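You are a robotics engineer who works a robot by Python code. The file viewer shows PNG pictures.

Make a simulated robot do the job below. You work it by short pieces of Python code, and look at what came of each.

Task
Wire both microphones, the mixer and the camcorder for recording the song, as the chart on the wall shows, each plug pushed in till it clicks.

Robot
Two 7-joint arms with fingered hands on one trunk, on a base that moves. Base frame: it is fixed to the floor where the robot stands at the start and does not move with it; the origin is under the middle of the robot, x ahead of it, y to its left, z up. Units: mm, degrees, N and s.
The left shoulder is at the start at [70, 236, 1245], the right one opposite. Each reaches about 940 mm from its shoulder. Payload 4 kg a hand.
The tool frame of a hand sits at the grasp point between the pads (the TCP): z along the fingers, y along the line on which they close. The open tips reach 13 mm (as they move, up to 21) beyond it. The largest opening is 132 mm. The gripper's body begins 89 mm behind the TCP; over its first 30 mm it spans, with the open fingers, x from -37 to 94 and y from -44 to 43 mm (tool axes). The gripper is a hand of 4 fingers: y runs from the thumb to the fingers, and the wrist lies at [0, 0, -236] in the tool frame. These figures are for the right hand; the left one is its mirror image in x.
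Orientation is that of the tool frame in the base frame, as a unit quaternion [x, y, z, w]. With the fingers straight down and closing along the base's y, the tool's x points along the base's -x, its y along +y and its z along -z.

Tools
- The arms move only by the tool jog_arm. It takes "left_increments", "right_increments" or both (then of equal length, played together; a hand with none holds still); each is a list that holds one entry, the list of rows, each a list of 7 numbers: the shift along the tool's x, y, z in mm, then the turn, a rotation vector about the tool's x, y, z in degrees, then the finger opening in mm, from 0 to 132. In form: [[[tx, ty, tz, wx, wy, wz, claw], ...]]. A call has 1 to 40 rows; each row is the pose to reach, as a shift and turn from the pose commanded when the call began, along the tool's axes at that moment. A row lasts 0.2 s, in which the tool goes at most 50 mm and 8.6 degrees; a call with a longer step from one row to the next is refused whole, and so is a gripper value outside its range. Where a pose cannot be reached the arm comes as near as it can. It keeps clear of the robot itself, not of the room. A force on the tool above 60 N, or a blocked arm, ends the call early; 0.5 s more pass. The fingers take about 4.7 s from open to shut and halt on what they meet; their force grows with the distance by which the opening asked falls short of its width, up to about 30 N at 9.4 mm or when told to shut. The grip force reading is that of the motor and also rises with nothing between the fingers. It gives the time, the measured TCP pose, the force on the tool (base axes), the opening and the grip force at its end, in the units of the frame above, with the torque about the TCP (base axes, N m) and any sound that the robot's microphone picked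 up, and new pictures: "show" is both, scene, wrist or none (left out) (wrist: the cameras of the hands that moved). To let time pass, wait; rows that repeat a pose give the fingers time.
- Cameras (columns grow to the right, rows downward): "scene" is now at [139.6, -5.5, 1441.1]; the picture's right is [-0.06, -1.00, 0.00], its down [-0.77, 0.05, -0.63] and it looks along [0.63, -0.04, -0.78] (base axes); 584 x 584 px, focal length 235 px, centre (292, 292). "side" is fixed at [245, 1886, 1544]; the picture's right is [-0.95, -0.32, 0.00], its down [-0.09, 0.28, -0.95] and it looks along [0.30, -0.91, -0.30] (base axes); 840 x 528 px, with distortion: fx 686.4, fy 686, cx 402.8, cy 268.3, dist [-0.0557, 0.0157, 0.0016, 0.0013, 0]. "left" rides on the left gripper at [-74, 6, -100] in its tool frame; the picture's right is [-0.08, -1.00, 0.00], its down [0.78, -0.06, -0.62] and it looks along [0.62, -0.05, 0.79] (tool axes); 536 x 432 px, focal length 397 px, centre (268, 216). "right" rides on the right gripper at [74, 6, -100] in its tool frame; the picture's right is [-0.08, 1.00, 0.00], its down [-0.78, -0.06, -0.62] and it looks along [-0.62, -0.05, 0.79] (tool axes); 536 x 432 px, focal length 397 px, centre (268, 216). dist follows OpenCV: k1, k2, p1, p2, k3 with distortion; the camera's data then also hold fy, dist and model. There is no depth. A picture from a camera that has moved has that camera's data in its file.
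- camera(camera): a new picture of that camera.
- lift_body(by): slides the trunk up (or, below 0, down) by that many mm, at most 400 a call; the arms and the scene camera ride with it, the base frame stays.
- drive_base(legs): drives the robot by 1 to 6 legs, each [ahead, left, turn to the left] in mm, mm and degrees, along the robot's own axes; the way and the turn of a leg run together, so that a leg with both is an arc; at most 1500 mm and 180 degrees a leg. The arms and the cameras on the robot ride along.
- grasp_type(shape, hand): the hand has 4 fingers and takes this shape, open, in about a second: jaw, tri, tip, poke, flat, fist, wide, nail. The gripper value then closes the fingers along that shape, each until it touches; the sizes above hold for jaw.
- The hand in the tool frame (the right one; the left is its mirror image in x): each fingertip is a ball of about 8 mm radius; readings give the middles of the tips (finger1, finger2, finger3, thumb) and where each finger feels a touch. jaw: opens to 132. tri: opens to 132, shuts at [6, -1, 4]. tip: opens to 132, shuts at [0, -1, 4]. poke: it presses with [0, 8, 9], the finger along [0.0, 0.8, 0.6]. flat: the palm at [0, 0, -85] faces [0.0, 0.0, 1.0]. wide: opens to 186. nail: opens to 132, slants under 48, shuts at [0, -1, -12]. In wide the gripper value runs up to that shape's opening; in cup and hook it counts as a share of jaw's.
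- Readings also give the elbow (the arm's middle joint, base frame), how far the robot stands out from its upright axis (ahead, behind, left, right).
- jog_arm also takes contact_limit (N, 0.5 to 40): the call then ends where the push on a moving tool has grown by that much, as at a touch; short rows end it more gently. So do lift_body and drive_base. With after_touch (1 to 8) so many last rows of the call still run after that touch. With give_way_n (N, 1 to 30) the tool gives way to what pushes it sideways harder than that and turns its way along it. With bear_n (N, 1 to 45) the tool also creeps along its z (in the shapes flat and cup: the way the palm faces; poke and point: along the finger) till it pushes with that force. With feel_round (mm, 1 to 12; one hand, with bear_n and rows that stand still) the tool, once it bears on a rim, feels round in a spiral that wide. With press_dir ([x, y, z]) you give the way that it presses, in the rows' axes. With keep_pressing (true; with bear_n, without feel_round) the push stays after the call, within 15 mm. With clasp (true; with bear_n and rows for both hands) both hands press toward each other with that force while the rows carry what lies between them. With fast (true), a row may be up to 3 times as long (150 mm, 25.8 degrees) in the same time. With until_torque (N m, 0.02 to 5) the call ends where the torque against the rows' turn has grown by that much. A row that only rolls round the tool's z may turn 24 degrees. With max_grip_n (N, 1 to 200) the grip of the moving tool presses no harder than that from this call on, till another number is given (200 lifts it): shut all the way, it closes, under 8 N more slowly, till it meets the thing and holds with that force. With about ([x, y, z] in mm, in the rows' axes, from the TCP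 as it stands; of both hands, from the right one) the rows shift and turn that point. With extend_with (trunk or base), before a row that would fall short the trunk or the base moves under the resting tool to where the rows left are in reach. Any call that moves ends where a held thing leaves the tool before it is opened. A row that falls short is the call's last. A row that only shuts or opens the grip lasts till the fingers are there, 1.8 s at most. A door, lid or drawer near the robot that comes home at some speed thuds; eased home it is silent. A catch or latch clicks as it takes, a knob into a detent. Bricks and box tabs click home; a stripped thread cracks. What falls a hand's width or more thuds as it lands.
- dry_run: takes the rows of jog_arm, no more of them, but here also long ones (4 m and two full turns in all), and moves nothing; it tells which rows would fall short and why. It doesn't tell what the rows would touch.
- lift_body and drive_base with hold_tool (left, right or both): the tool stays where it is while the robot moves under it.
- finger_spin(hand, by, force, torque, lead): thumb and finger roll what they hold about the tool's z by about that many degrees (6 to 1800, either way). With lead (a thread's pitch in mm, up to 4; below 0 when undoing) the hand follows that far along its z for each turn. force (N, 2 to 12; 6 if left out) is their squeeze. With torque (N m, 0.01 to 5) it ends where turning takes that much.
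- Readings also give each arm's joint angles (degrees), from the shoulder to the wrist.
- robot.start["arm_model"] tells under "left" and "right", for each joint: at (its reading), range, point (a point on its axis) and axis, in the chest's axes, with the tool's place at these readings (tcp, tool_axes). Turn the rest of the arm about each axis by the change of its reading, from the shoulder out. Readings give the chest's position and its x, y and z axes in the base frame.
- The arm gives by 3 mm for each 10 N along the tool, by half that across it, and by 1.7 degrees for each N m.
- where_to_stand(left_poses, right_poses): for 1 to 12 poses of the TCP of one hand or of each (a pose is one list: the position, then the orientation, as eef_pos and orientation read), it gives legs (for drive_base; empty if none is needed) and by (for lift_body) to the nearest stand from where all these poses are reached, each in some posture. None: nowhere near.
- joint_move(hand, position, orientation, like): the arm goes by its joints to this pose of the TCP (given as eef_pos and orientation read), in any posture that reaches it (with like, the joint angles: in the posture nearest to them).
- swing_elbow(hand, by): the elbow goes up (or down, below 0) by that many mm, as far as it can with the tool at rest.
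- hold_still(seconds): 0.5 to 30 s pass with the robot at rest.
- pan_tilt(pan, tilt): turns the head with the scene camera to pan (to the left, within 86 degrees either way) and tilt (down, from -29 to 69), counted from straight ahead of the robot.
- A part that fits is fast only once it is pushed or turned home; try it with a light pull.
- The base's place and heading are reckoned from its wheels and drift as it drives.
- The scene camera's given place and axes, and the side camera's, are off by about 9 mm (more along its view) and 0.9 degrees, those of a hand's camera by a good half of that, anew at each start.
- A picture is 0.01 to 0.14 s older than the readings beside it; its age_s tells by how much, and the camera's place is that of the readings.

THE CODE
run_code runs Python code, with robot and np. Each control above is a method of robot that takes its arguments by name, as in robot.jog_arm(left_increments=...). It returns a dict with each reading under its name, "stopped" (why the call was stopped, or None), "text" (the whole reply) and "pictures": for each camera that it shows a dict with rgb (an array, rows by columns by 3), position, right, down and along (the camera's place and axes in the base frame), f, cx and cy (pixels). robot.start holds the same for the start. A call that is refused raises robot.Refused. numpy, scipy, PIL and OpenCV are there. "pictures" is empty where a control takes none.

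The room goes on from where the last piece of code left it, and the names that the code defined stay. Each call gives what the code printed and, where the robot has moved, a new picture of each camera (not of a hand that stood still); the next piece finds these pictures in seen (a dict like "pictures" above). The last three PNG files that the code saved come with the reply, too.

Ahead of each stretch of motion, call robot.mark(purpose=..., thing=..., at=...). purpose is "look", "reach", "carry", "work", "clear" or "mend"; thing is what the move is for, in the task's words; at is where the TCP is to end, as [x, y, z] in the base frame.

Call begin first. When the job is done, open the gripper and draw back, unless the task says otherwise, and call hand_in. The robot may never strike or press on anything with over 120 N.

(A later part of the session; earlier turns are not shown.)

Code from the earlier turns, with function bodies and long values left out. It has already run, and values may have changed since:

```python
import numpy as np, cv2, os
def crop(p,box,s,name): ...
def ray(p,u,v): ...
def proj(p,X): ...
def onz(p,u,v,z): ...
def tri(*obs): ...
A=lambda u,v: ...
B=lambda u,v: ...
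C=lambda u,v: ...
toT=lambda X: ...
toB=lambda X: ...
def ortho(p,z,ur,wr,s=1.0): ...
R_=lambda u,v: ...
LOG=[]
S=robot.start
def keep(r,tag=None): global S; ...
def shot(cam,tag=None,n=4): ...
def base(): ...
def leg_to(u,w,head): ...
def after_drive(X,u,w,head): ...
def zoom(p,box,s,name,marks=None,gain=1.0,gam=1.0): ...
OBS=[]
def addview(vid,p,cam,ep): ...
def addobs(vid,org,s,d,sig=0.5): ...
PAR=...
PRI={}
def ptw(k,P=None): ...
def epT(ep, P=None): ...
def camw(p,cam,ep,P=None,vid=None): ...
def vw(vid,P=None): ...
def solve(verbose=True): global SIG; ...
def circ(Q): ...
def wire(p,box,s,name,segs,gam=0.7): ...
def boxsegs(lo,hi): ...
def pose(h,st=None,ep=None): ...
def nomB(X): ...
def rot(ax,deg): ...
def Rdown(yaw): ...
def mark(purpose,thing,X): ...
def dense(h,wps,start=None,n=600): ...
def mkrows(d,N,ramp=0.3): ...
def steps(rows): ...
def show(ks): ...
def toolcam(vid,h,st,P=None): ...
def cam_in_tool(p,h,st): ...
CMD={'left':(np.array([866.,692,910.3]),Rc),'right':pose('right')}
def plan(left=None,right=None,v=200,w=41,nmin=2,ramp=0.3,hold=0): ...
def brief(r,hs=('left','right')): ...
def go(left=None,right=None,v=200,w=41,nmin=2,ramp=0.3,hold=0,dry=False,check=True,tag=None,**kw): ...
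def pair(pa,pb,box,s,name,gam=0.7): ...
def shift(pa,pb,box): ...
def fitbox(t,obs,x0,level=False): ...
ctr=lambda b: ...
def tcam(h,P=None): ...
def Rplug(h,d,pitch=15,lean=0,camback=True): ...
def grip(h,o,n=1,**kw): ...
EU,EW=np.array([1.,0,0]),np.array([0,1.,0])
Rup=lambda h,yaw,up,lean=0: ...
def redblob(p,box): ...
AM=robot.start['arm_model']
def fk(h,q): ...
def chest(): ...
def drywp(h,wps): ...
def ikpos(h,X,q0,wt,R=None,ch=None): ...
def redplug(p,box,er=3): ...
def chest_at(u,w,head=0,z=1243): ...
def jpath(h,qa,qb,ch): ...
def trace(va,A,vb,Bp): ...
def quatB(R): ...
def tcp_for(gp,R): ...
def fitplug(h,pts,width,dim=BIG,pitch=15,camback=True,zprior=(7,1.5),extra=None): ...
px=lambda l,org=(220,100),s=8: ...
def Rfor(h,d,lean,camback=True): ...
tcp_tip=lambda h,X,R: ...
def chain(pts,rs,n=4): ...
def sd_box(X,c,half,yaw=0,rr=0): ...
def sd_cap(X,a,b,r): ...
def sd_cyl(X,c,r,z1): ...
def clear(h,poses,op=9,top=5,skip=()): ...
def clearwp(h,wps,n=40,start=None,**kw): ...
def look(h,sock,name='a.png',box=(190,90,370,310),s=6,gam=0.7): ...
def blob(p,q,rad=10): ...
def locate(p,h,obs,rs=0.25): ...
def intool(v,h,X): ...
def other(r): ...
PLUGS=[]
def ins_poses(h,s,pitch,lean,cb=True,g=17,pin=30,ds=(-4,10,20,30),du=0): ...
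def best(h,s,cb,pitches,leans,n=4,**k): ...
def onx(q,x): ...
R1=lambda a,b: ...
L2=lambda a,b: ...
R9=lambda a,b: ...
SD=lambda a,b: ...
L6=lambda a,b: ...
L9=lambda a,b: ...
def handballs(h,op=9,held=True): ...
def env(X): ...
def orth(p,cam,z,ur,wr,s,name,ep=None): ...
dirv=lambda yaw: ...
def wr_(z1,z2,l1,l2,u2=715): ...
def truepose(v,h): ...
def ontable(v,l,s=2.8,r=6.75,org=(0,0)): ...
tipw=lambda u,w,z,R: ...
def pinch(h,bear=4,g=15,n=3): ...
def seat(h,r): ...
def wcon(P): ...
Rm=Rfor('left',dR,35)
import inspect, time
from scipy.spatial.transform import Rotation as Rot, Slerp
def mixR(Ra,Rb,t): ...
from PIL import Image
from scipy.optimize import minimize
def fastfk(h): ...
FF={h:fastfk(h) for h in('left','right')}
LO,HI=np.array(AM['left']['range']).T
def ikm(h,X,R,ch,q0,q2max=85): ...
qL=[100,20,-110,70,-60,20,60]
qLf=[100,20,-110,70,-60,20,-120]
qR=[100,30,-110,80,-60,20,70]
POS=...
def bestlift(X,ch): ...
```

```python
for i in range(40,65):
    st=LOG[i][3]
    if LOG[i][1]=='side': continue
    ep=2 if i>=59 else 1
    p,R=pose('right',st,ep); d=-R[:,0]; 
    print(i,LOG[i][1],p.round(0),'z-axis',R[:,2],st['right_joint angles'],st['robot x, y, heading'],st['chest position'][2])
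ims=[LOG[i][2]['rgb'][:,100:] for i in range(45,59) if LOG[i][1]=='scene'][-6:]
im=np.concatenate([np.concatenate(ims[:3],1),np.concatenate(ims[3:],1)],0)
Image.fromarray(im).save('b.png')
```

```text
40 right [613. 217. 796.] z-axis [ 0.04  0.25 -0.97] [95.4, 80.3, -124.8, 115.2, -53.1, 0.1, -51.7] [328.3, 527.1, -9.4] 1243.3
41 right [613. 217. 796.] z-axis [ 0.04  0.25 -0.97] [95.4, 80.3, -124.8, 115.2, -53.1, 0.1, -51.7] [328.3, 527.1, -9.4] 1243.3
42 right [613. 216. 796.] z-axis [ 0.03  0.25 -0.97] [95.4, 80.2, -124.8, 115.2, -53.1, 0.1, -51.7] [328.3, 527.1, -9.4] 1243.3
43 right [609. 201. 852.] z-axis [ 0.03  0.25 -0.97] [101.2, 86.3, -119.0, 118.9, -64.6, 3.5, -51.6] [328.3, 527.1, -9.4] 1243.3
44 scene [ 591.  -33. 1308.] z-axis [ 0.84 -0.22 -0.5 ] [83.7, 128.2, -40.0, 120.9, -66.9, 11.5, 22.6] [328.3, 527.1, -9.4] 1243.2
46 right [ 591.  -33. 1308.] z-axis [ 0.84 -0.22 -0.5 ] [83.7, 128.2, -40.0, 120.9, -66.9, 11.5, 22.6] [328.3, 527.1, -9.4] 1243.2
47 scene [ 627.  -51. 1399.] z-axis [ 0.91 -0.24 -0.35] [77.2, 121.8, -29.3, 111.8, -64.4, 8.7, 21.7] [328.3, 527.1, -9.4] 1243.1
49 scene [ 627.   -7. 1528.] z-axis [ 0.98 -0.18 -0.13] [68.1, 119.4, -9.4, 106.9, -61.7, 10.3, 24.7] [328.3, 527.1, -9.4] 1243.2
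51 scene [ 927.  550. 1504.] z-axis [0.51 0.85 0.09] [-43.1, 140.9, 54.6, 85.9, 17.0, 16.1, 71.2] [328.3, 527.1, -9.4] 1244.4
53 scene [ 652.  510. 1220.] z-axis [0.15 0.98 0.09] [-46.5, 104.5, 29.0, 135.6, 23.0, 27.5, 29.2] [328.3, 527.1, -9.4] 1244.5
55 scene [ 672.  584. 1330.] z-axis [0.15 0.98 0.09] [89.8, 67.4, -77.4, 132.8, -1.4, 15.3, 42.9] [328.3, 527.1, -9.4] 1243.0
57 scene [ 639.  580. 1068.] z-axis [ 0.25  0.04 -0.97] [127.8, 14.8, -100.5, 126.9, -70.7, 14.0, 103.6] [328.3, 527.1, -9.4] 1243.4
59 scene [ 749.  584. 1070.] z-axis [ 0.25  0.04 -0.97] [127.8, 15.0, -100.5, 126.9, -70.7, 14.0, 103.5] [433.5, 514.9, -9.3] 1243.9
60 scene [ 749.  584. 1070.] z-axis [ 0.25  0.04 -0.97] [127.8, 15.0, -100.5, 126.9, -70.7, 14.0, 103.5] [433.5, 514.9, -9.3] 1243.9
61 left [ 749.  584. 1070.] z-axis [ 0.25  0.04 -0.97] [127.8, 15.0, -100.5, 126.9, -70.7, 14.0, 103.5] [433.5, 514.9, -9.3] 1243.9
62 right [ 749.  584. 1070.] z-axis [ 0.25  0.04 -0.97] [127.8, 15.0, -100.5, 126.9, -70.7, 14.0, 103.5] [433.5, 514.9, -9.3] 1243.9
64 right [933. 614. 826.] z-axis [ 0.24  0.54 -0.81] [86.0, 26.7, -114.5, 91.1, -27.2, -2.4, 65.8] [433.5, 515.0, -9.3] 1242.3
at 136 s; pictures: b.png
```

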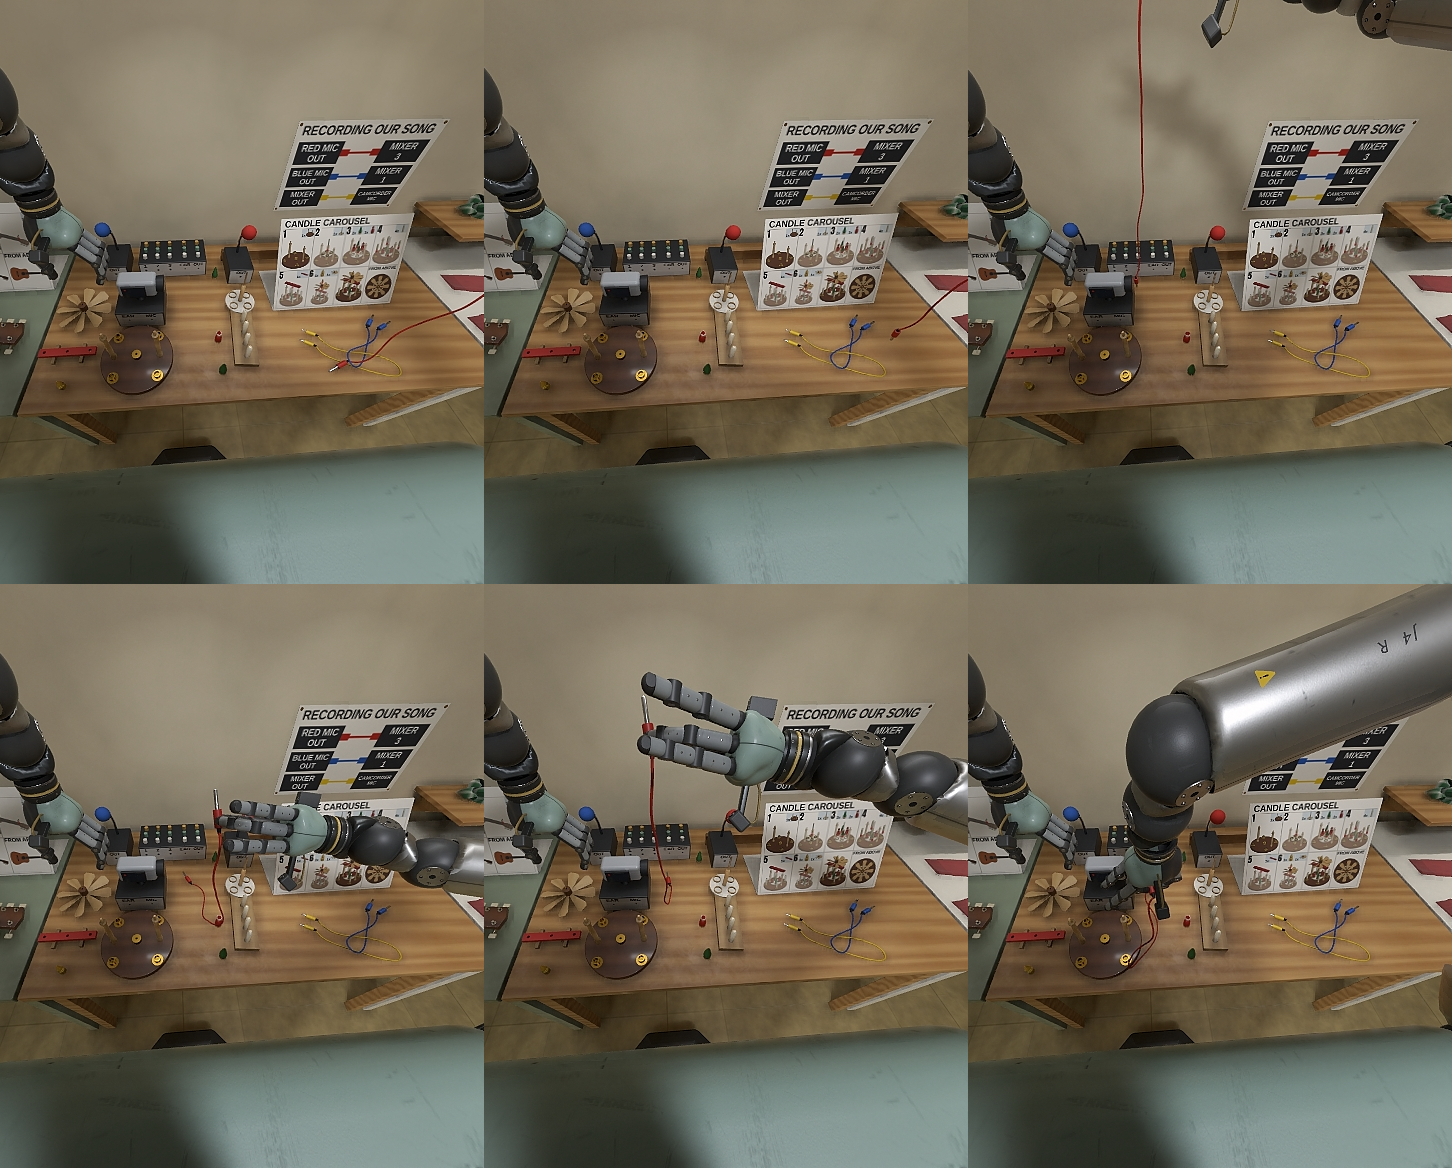

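```python
print(S['right_fingertips'])
import itertools
def bestlift(X,ch,n=3):
    L=[]
    for yaw,pi,le in itertools.product((-40,-10,20),(0,20,40),(-30,-50,-70)):
        m,q=ikm('right',X,Rplug('right',dirv(yaw),pi,le),ch,[110,60,-90,120,-50,0,50],q2max=80); L.append((round(m),yaw,pi,le,q.round(0).tolist()))
    return sorted(L,key=lambda x:-x[0])[:n]
for st in [(340,520,-15,1243),(320,520,-25,1243),(300,480,-20,1243)]:
    ch=chest_at(*st)
    print(st,{k:int(ikm(h,X,R,ch,q)[0]) for k,(h,X,R,q) in POS.items()})
    for X in([660,60,1100],[680,150,1290],[710,400,1360]):
        print('  ',X,bestlift(X,ch,2))
```

```text
[[23.3, 103.1, -12.2], [0.3, 18.0, 5.3], [-22.7, 103.7, -12.0], [-0.3, -20.2, 3.7]]
(340, 520, -15, 1243) {'L mx1': 6, 'L pick': 24, 'R bm': -99, 'R b1': 23, 'R ya': 24, 'L OUT': 41, 'L MIC': 8, 'L bm': 20, 'R OUT': 32}
   [660, 60, 1100] [(10, -10, 0, -70, [130.0, 77.0, -137.0, 87.0, -74.0, 78.0, 9.0]), (6, -10, 0, -50, [145.0, 76.0, -141.0, 95.0, -78.0, 60.0, 17.0])]
   [680, 150, 1290] [(11, -10, 0, -50, [159.0, 65.0, -132.0, 100.0, -73.0, 73.0, 46.0]), (11, -10, 0, -70, [106.0, 79.0, -75.0, 100.0, -73.0, 72.0, 51.0])]
   [710, 400, 1360] [(42, 20, 0, -70, [107.0, 45.0, -73.0, 100.0, -42.0, 73.0, 81.0]), (36, 20, 0, -50, [134.0, 38.0, -97.0, 95.0, -48.0, 78.0, 71.0])]
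(320, 520, -25, 1243) {'L mx1': 6, 'L pick': 24, 'R bm': -99, 'R b1': 24, 'R ya': 25, 'L OUT': 36, 'L MIC': -4, 'L bm': 7, 'R OUT': 15}
   [660, 60, 1100] [(21, -40, 0, -30, [137.0, 66.0, -126.0, 110.0, -63.0, 35.0, 66.0]), (19, -10, 0, -50, [124.0, 58.0, -128.0, 87.0, -65.0, 67.0, 23.0])]
   [680, 150, 1290] [(28, -10, 0, -70, [114.0, 62.0, -92.0, 92.0, -56.0, 76.0, 56.0]), (27, 20, 20, -70, [124.0, 56.0, -112.0, 87.0, -41.0, 88.0, 51.0])]
   [710, 400, 1360] [(44, 20, 20, -50, [126.0, 36.0, -87.0, 100.0, -40.0, 58.0, 78.0]), (41, -10, 0, -50, [129.0, 36.0, -87.0, 102.0, -43.0, 55.0, 97.0])]
(300, 480, -20, 1243) {'L mx1': 7, 'L pick': 24, 'R bm': -99, 'R b1': 24, 'R ya': 25, 'L OUT': 41, 'L MIC': -1, 'L bm': 18, 'R OUT': 14}
   [660, 60, 1100] [(22, -10, 0, -50, [126.0, 66.0, -125.0, 96.0, -62.0, 60.0, 33.0]), (20, -40, 0, -30, [141.0, 70.0, -127.0, 117.0, -63.0, 31.0, 73.0])]
   [680, 150, 1290] [(28, -10, 0, -50, [142.0, 56.0, -118.0, 97.0, -56.0, 70.0, 61.0]), (28, 20, 20, -50, [140.0, 55.0, -119.0, 95.0, -56.0, 75.0, 40.0])]
   [710, 400, 1360] [(43, 20, 20, -50, [126.0, 36.0, -85.0, 101.0, -41.0, 53.0, 81.0]), (41, -10, 0, -50, [129.0, 36.0, -86.0, 103.0, -43.0, 50.0, 101.0])]
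at 136 s; pictures: none, as the robot has not moved
```

```python
PLUGS.append('rm.s') if 'rm.s' not in PLUGS else None
X0=np.array([911.,366.3,826.2])
RLw=Rplug('left',dirv(20),1.5,0,False)
Rmid=Rplug('left',dirv(-35),3,12,True)
XLw=np.array([850,720,1015.])
wps=[(X0+[0,28,30],Rm,20),(X0+[-5,135,90],Rm,20),(np.array([880,590,985.]),Rmid,20),(XLw,RLw,20)]
print(clearwp('left',wps,start=(X0,Rm),op=20,n=80,top=8))
print(drywp('left',wps))
show(['mx.s1','mx.s2','mx.s3','mx.FLt','kw2','kw3','ko1','ko2'])
```

```text
[(2.5, 'plug rm.s', 'thumb', 0), (13.3, 'rm', 'thumb', 3), (14.6, 'disc', 'thumb', 0), (17.9, 'needle', 'cam', 0), (21.2, 'table', 'thumb', 0), (22.6, 'rings', 'thumb', 0), (25.4, 'sign', 'side+1', 0), (25.6, 'spindle', 'cam', 0)]
['every row is in reach']
Traceback (most recent call last):
  File "code98", line 9, in <module>
    show(['mx.s1','mx.s2','mx.s3','mx.FLt','kw2','kw3','ko1','ko2'])
    ~~~~^^^^^^^^^^^^^^^^^^^^^^^^^^^^^^^^^^^^^^^^^^^^^^^^^^^^^^^^^^^^
  File "code11", line 6, in show
    for k in ks: print(k,PAR[k].round(2).tolist(),SIG[k])
                         ~~~^^^
KeyError: 'mx.s1'
at 136 s; pictures: scene, side
```

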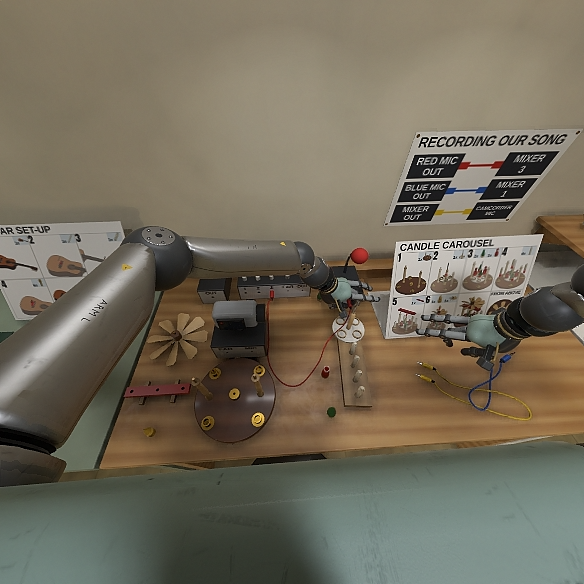

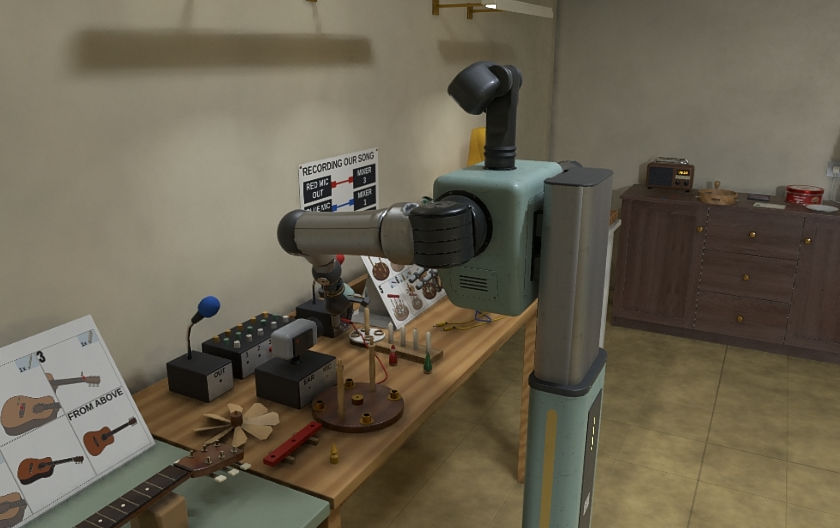

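```python
show(['mx','W:mx','hs','H','o:mxs1','o:mxs2','o:mxs3','o:mxsEAR','o:mxsOUT','p:kw2','p:kw3','p:kw4','p:kw5','p:ko1','p:ko2','p:ko3'])
print(type(OBS), OBS[:2] if isinstance(OBS,list) else list(OBS.items())[:2])
print([ (o[0],o[1]) for o in OBS if o[1] in('mx.s1','mx.FLt','kw2','ko1')])
for i in (75,77,78): print(i,pose('left',LOG[i][3])[0])
zoom(LOG[62][2],(0,0,536,432),2.4,'a.png',gam=0.6); zoom(LOG[75][2],(0,0,536,432),2.4,'b.png',gam=0.6); zoom(LOG[64][2],(0,0,536,432),2.4,'c.png',gam=0.6)
```

```text
mx [986.42, 608.89, 0.09] [1.54 1.56 0.16]
W:mx [247.91] [0.58]
hs [37.78] [0.33]
H [71.85] [0.31]
o:mxs1 [99.36] [0.4]
o:mxs2 [54.51] [0.42]
o:mxs3 [9.55] [0.38]
o:mxsEAR [-45.34] [0.36]
o:mxsOUT [-95.44] [0.38]
p:kw2 [1015.94, 664.01, 868.73] [1.75 1.63 0.95]
p:kw3 [1015.7, 619.26, 869.12] [1.99 2.   1.75]
p:kw4 [1016.74, 563.8, 868.41] [4.71 2.33 3.46]
p:kw5 [1016.14, 513.97, 869.05] [5.27 2.07 3.9 ]
p:ko1 [1085.25, 708.69, 869.49] [2.04 1.73 1.07]
p:ko2 [1085.92, 663.55, 869.28] [2.17 1.74 1.16]
p:ko3 [1086.05, 618.49, 868.41] [1.88 1.72 0.92]
<class 'list'> [('scene1', 'bm.FLt', 202.11111111111111, 267.77777777777777, 0.5), ('scene1', 'bm.FLb', 207.11111111111111, 281.44444444444446, 0.5)]
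[('scene1', 'kw2'), ('scene1', 'ko1'), ('side', 'mx.FLt'), ('side', 'mx.s1'), ('side', 'kw2'), ('side', 'ko1'), ('left2', 'mx.s1'), ('left2', 'kw2'), ('left6', 'mx.s1'), ('left6', 'mx.FLt'), ('left6', 'kw2'), ('left6', 'ko1'), ('left9', 'mx.s1'), ('left9', 'mx.FLt'), ('left9', 'ko1'), ('right9', 'ko1'), ('right9', 'kw2'), ('right11', 'mx.s1')]
75 [879.28 561.43 855.6 ]
77 [874.84 573.68 795.7 ]
78 [874.74 573.66 795.9 ]
at 136 s; pictures: a.png, b.png, c.png
```

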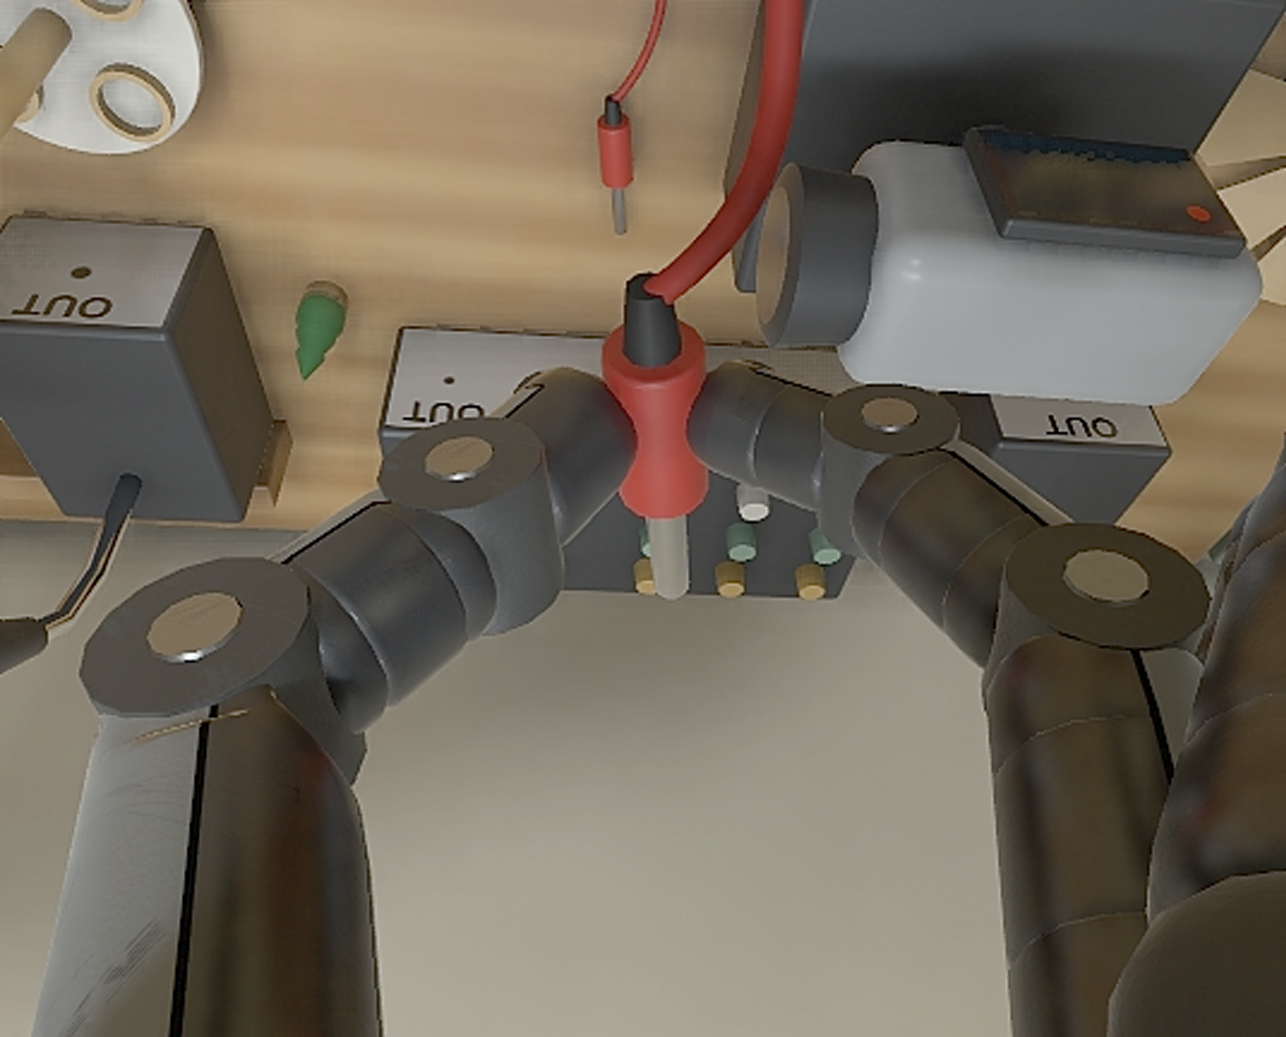

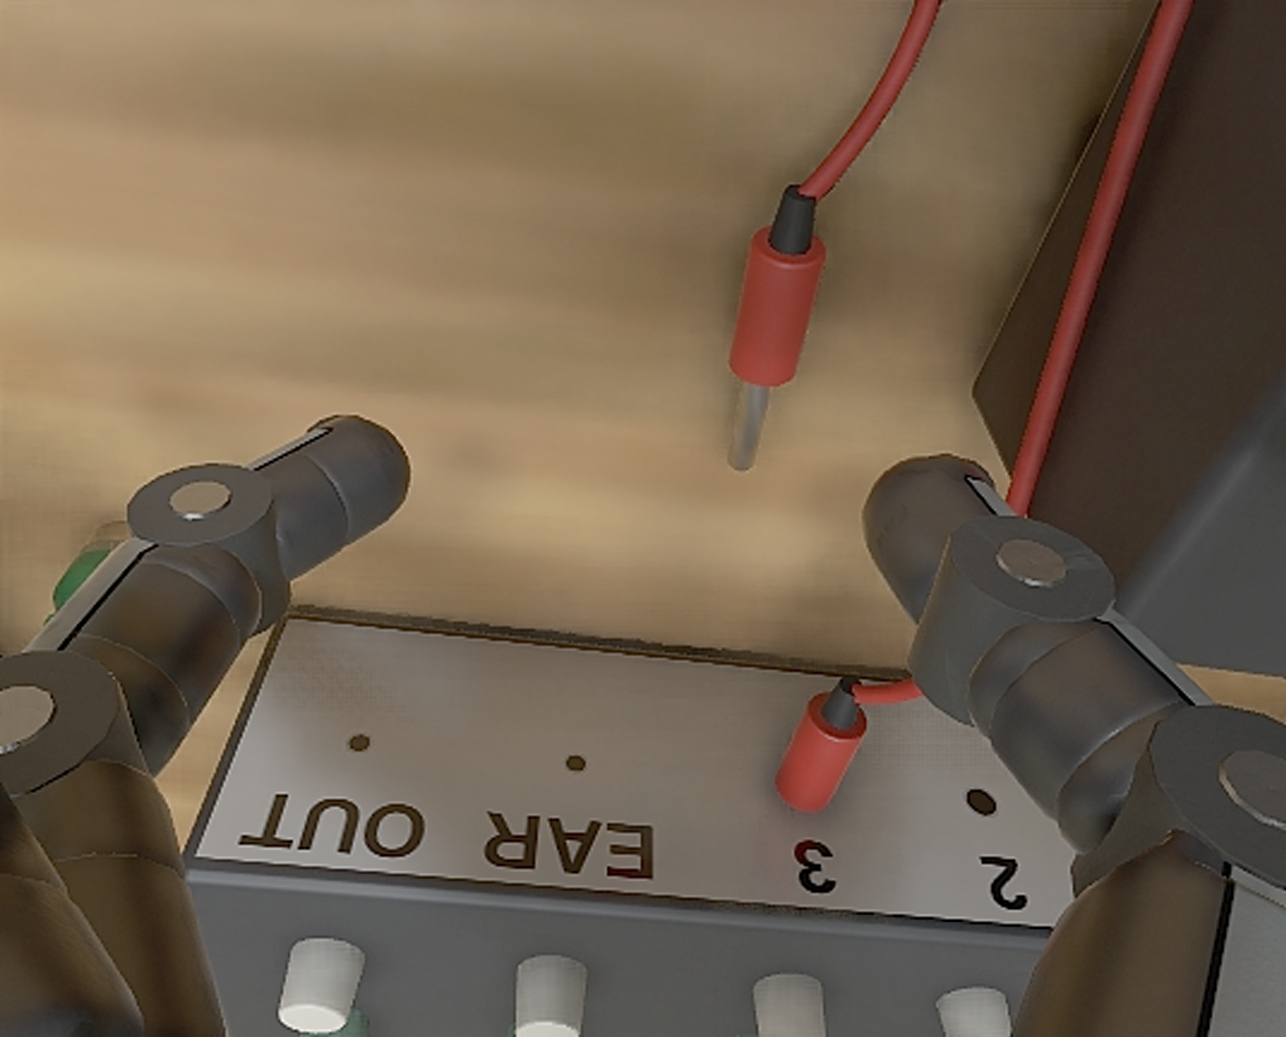

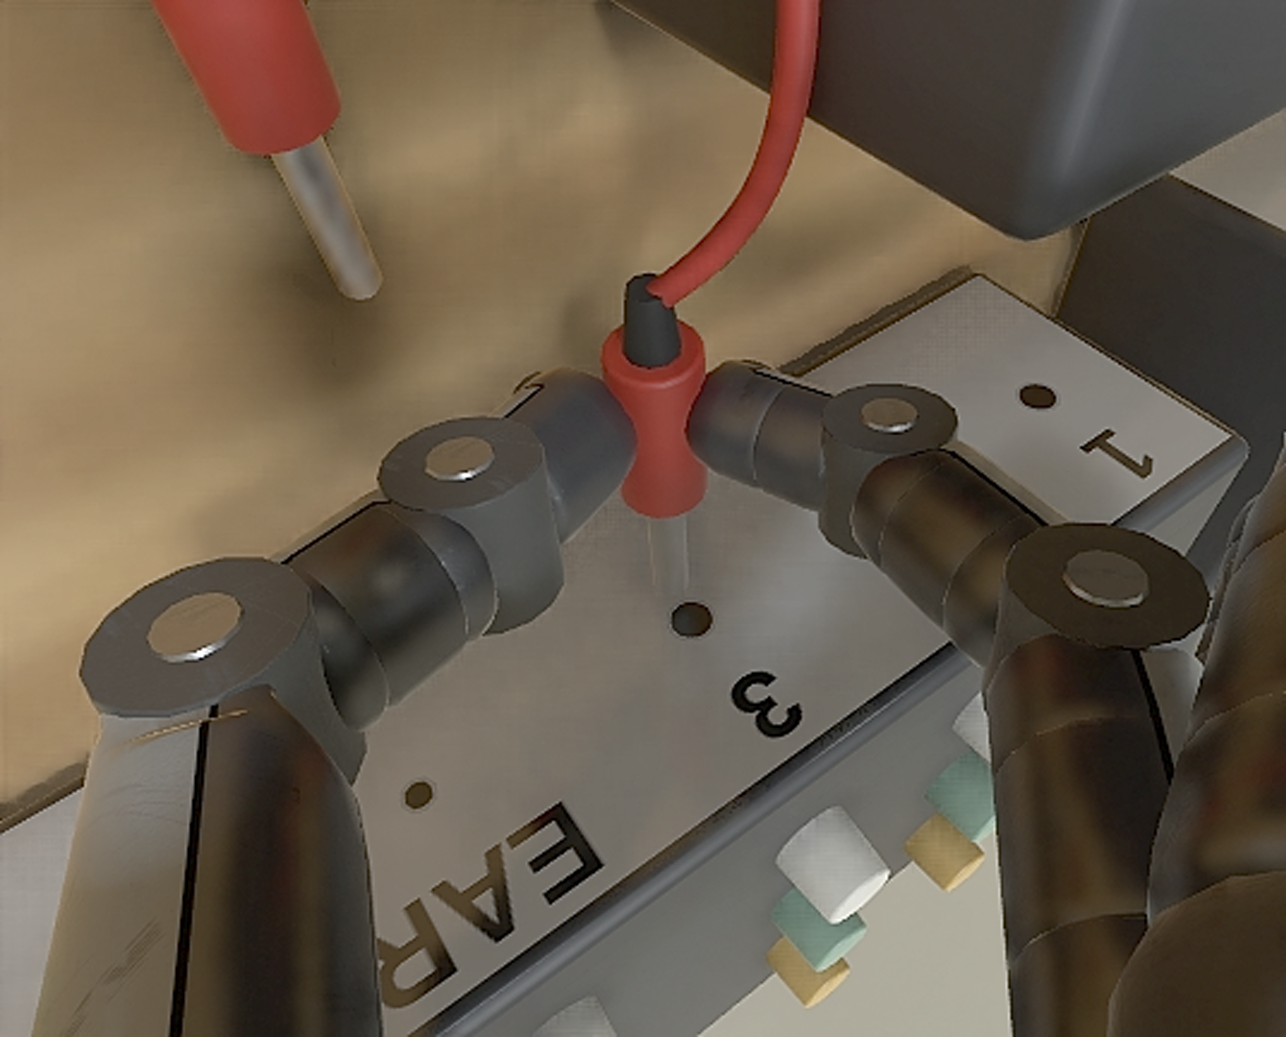

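```python
mark('clear','red plug in red mic OUT',XLw)
r=go(left=[(X0,Rm,20)],v=20,nmin=4,show='none'); other(r)
assert r['left_gripper_width']>16
r=go(left=wps,v=150,show='none'); other(r)
```

```text
t 138.6 stopped: None {}
  left [912.8  366.29 825.7 ] cmd [911.  366.3 826.2] F [ 0.78  0.75 -0.2 ] T [ -4.  20. -10.] open 21.2 grip 0.0 q [84.4, -3.4, -114.1, 67.2, -30.0, 5.8, 78.2]
[]
t 145.9 stopped: None {}
  left [ 850.04  718.27 1014.8 ] cmd [ 850.  720. 1015.] F [-0.54 -0.4   0.2 ] T [ -8. -12.  30.] open 21.2 grip 0.1 q [127.7, 22.9, -126.1, 107.6, -61.4, 25.2, -79.9]
[]
at 146 s; pictures: scene, left, side
```

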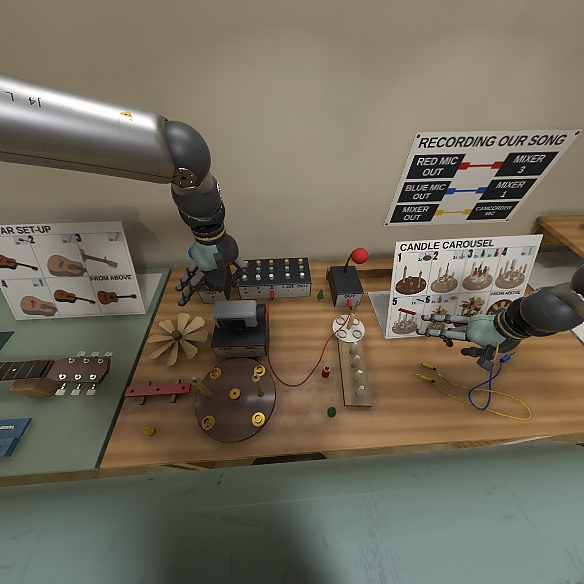

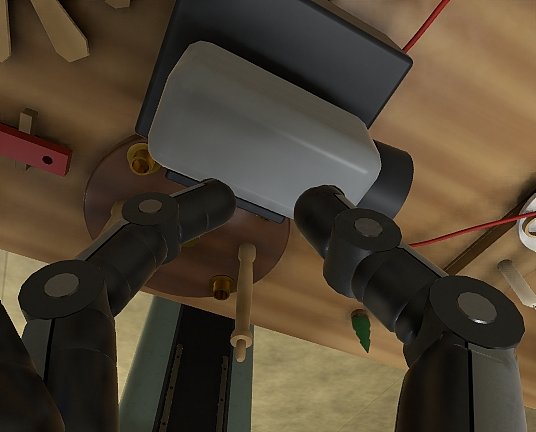

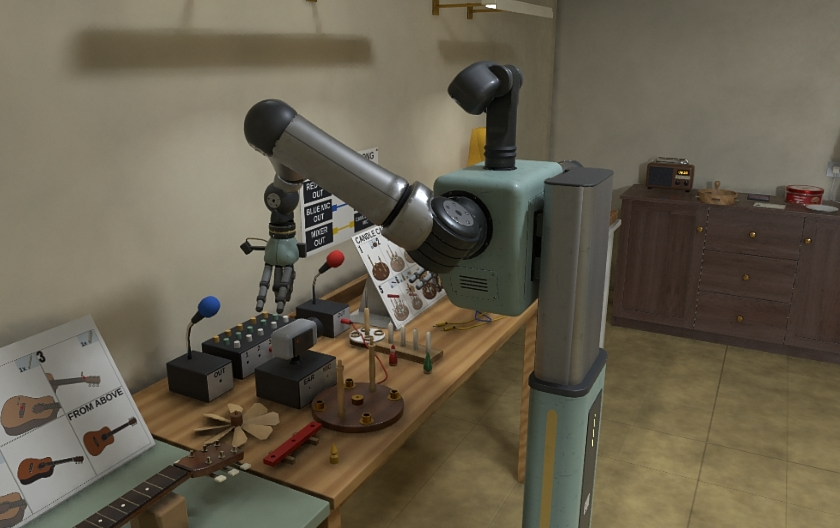

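```python
def asfrom(wps,st):
    c0,R0=chest(); c1,R1=chest_at(*st[:3],c0[2] if len(st)<4 else st[3]); Q=R0@R1.T
    return [(c0+Q@(np.array(p,float)-c1),Q@R,o) for p,R,o in wps]
Rb1=Rplug('right',dirv(-62),1.5,0)
wR=[(np.array([712,-55,850.]),Rb1,20),(np.array([717,-62,794.]),Rb1,20),(np.array([690,-30,900.]),Rplug('right',dirv(-55),0,-5),0),(np.array([660,60,1100.]),Rplug('right',dirv(-35),0,-30),0),(np.array([670,130,1290.]),Rplug('right',dirv(-10),0,-55),0),(np.array([710,400,1360.]),Rplug('right',dirv(0),5,-55),0),(np.array([760,520,1350.]),Rplug('right',dirv(0),10,-50),0),(np.array([910,510,1255.]),Rplug('right',dirv(0),10,-45),0),(np.array([700,450,1080.]),Rplug('right',dirv(0),6,-35),0)]
wL=[(XLw,RLw,20),(np.array([865,505,850.]),POS['L pick'][2],20),(np.array([865,505,794.]),POS['L pick'][2],20),(np.array([920,600,900.]),POS['L mx1'][2],0),(np.array([935,708,880.]),POS['L mx1'][2],0),(np.array([935,708,822.]),POS['L mx1'][2],0),(POS['L mx1'][1]+[6,0,0],POS['L mx1'][2],0)]
for st in[(338,586,-24),(335,540,-24),(350,520,-22)]:
    print(st,{k:int(ikm(h,X,R,chest_at(*st),q)[0]) for k,(h,X,R,q) in POS.items()})
    print([int(ikm('right',p,R,chest_at(*st),[120,55,-115,100,-55,40,60],q2max=80)[0]) for p,R,o in wR],[int(ikm('left',p,R,chest_at(*st),qLf)[0]) for p,R,o in wL])
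    print(drywp('right',asfrom(wR,st))); print(drywp('left',asfrom(wL,st)))
```

```text
(338, 586, -24) {'L mx1': 6, 'L pick': 24, 'R bm': -99, 'R b1': 23, 'R ya': 24, 'L OUT': 42, 'L MIC': 3, 'L bm': 8, 'R OUT': 28}
[20, 23, 19, 13, -2, 41, 43, 34, 20] [9, 23, 24, 4, 4, 6, 6]
['right hand would fall short: row 19, 29, 30, 31, 32, 33, 34, 35, 36, 37, 38, 39 (row 19: joint 3 at its end (1 is at the shoulder); short by 9.0 mm and 2.0 degrees; another posture of the arm reaches the last pose; with extend_with the robot looks for a place from which the rows are in reach)']
['every row is in reach']
(335, 540, -24) {'L mx1': 6, 'L pick': 24, 'R bm': -99, 'R b1': 24, 'R ya': 25, 'L OUT': 39, 'L MIC': -1, 'L bm': 6, 'R OUT': 22}
[20, 24, 19, 16, 16, 39, 43, 29, 20] [4, 22, 24, 5, 4, 6, 6]
['right hand would fall short: row 29, 30, 31, 32, 33, 34, 35, 36, 37, 38, 39, 40 (row 29: the arm would meet the other arm; short by 38.0 mm and 3.0 degrees; another posture of the arm reaches the last pose; with extend_with the robot looks for a place from which the rows are in reach)']
['every row is in reach']
(350, 520, -22) {'L mx1': 6, 'L pick': 24, 'R bm': -99, 'R b1': 24, 'R ya': 24, 'L OUT': 38, 'L MIC': -2, 'L bm': 7, 'R OUT': 24}
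[20, 24, 18, 14, 18, 35, 40, 32, 16] [3, 22, 24, 5, 4, 6, 6]
['right hand would fall short: row 29, 30, 31, 32, 33, 34, 35, 36, 37, 38, 39, 40 (row 29: the arm would meet the other arm; short by 6.0 mm and 0.0 degrees; another posture of the arm reaches the last pose; with extend_with the robot looks for a place from which the rows are in reach)']
['every row is in reach']
at 146 s; pictures: scene, side
```

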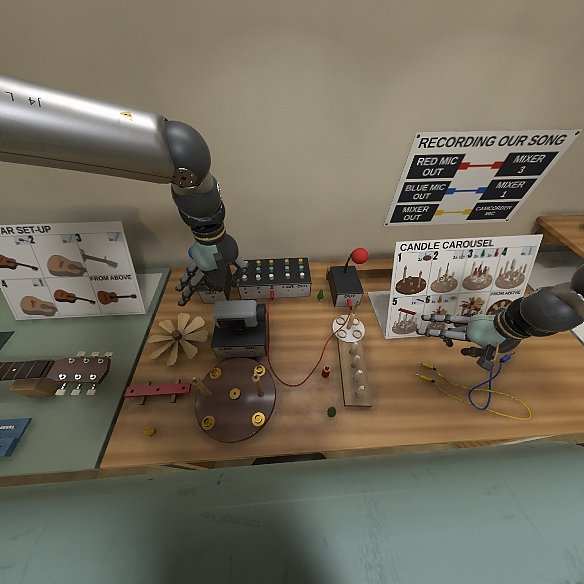

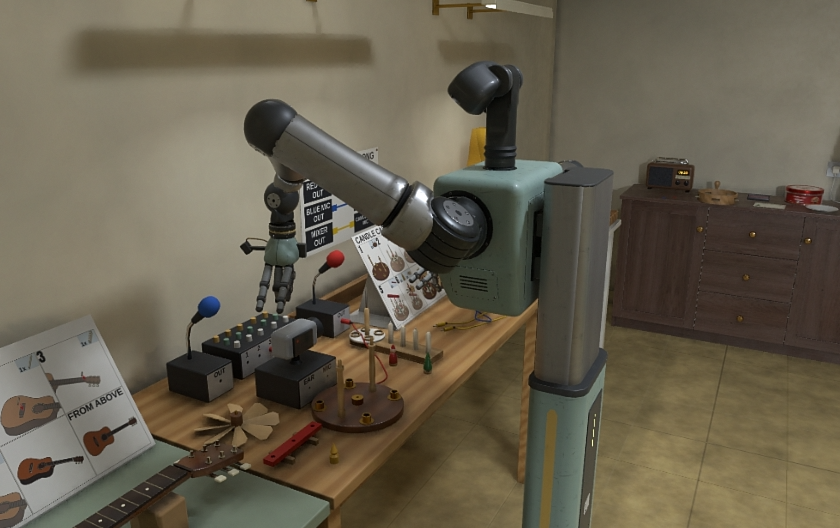

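```python
st=(322,535,-23)
print([int(ikm('left',p,R,chest_at(*st),qLf)[0]) for p,R,o in wL], drywp('left',asfrom(wL,st)))
leg=leg_to(322,535,-32.7); print(leg)
mark('reach','blue plug',np.array([717,-62,794.]))
r=keep(robot.drive_base(legs=[leg],hold_tool='left')) or S
print(S['robot x, y, heading'],S.get('stopped'))
PAR['ep3']=PAR['ep2'].copy(); EP=3
for h in('left','right'): CMD[h]=pose(h); print(h,CMD[h][0],S[h+'_joint angles'])
print(chest())
```

```text
[5, 22, 24, 4, 4, 6, 6] ['every row is in reach']
[-4.128763947947231, -50.63715074917085, -23.400000000000002]
[413.0, 475.8, -32.5] None
left [ 851.08  720.57 1016.5 ] [147.3, 64.1, -143.2, 124.9, -78.1, 16.7, -85.0]
right [489.39 -20.05 890.3 ] [109.8, 97.1, -116.8, 126.1, -74.7, -9.8, 63.7]
(array([ 323.91,  537.48, 1242.6 ]), array([[ 0.92,  0.39,  0.  ],
       [-0.39,  0.92, -0.  ],
       [-0.  ,  0.  ,  1.  ]]))
at 150 s; pictures: scene, right, side
```

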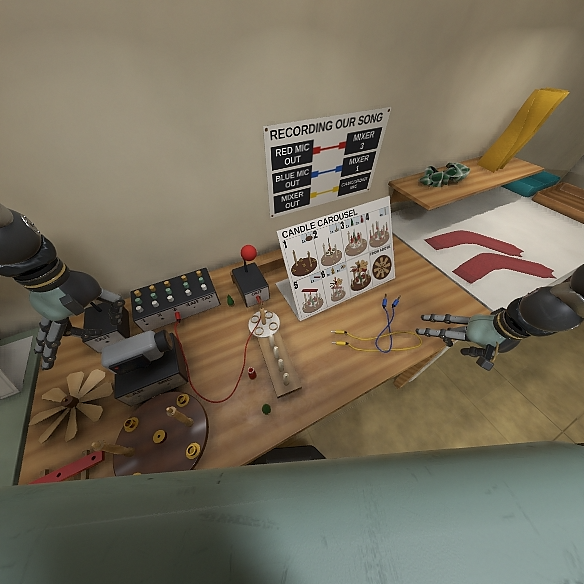

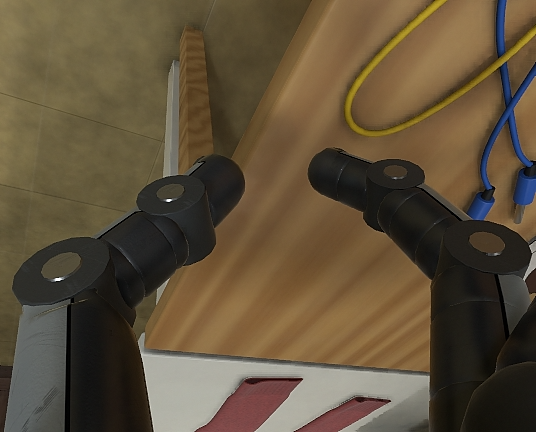

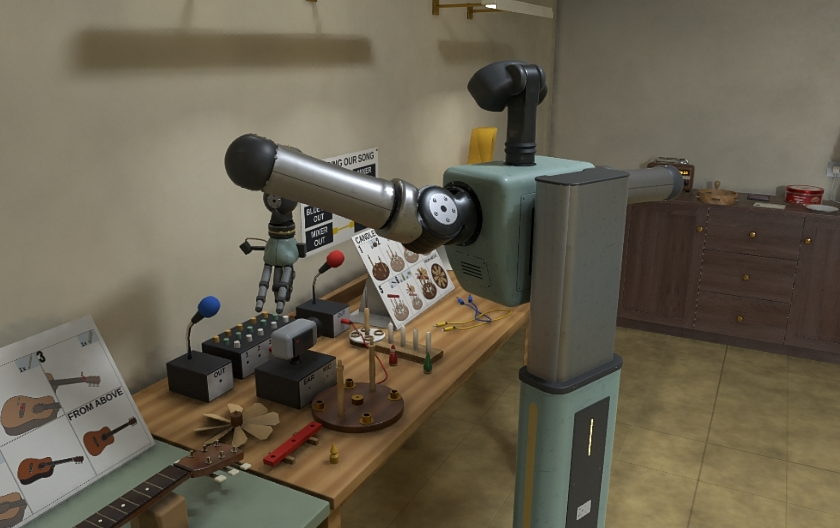

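```python
print(PRI['ep2'],PAR['ep2'],PRI['v:scene9'],PRI['v:left9'])
P12={c:shot(c) for c in('scene','left','right')}
v=camw(P12['scene'],'scene',EP)
org=(80,215); s_=5
for k in ['mx.FLt','mx.FRt','mx.FRb','mx.s1','mx.s2','mx.sOUT','rm.FLt','rm.FRt','redball','needle','redfig','tree1','post1','post2','hub','cc2.FRt','cc2.FLt','cc2.FRb','ko1','ko5','kw2','kw5','signBL','signTL','candle1','ya.mid','yb.mid','b1.mid','b2.mid']:
    print(k,((proj(v,ptw(k))-org)*s_).round(0),end='; ')
zoom(P12['scene'],(80,215,410,455),5,'a.png',gam=0.7)
zoom(P12['left'],(0,0,536,432),2.4,'b.png',gam=0.6)
v=camw(P12['left'],'left',EP)
print()
for k in ['post1','post2','tree1','cc2.BRt','hole1','hole2','hole3','candle1','candle4']: print(k,(proj(v,ptw(k))*2.4).round(0),end='; ')
```

```text
(array([0., 0., 0.]), array([30., 30.,  2.])) [-1.61 -3.69 -0.86] (array([0., 0., 0., 0., 0., 0.]), array([0.3 , 0.3 , 0.3 , 0.05, 0.05, 0.05])) (array([0., 0., 0., 0., 0., 0.]), array([0.3 , 0.3 , 0.3 , 0.05, 0.05, 0.05]))
mx.FLt [266. 530.]; mx.FRt [679. 383.]; mx.FRb [705. 449.]; mx.s1 [338. 544.]; mx.s2 [414. 516.]; mx.sOUT [650. 431.]; rm.FLt [819. 398.]; rm.FRt [944. 351.]; redball [843. 188.]; needle [897. 405.]; redfig [852. 763.]; tree1 [924. 944.]; post1 [  73. 1142.]; post2 [441. 967.]; hub [ 395. 1103.]; cc2.FRt [496. 783.]; cc2.FLt [176. 916.]; cc2.FRb [544. 831.]; ko1 [284. 383.]; ko5 [593. 284.]; kw2 [372. 437.]; kw5 [617. 353.]; signBL [1100.  529.]; signTL [983.  78.]; candle1 [1031.  793.]; ya.mid [1299.  582.]; yb.mid [1304.  638.]; b1.mid [1611.  441.]; b2.mid [1554.  439.]; 
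post1 [171. 741.]; post2 [578. 852.]; tree1 [884. 841.]; cc2.BRt [995. 142.]; hole1 [-298.  233.]; hole2 [-84. 310.]; hole3 [113. 380.]; candle1 [1069.  877.]; candle4 [1283.  733.];
at 150 s; pictures: a.png, b.png
```

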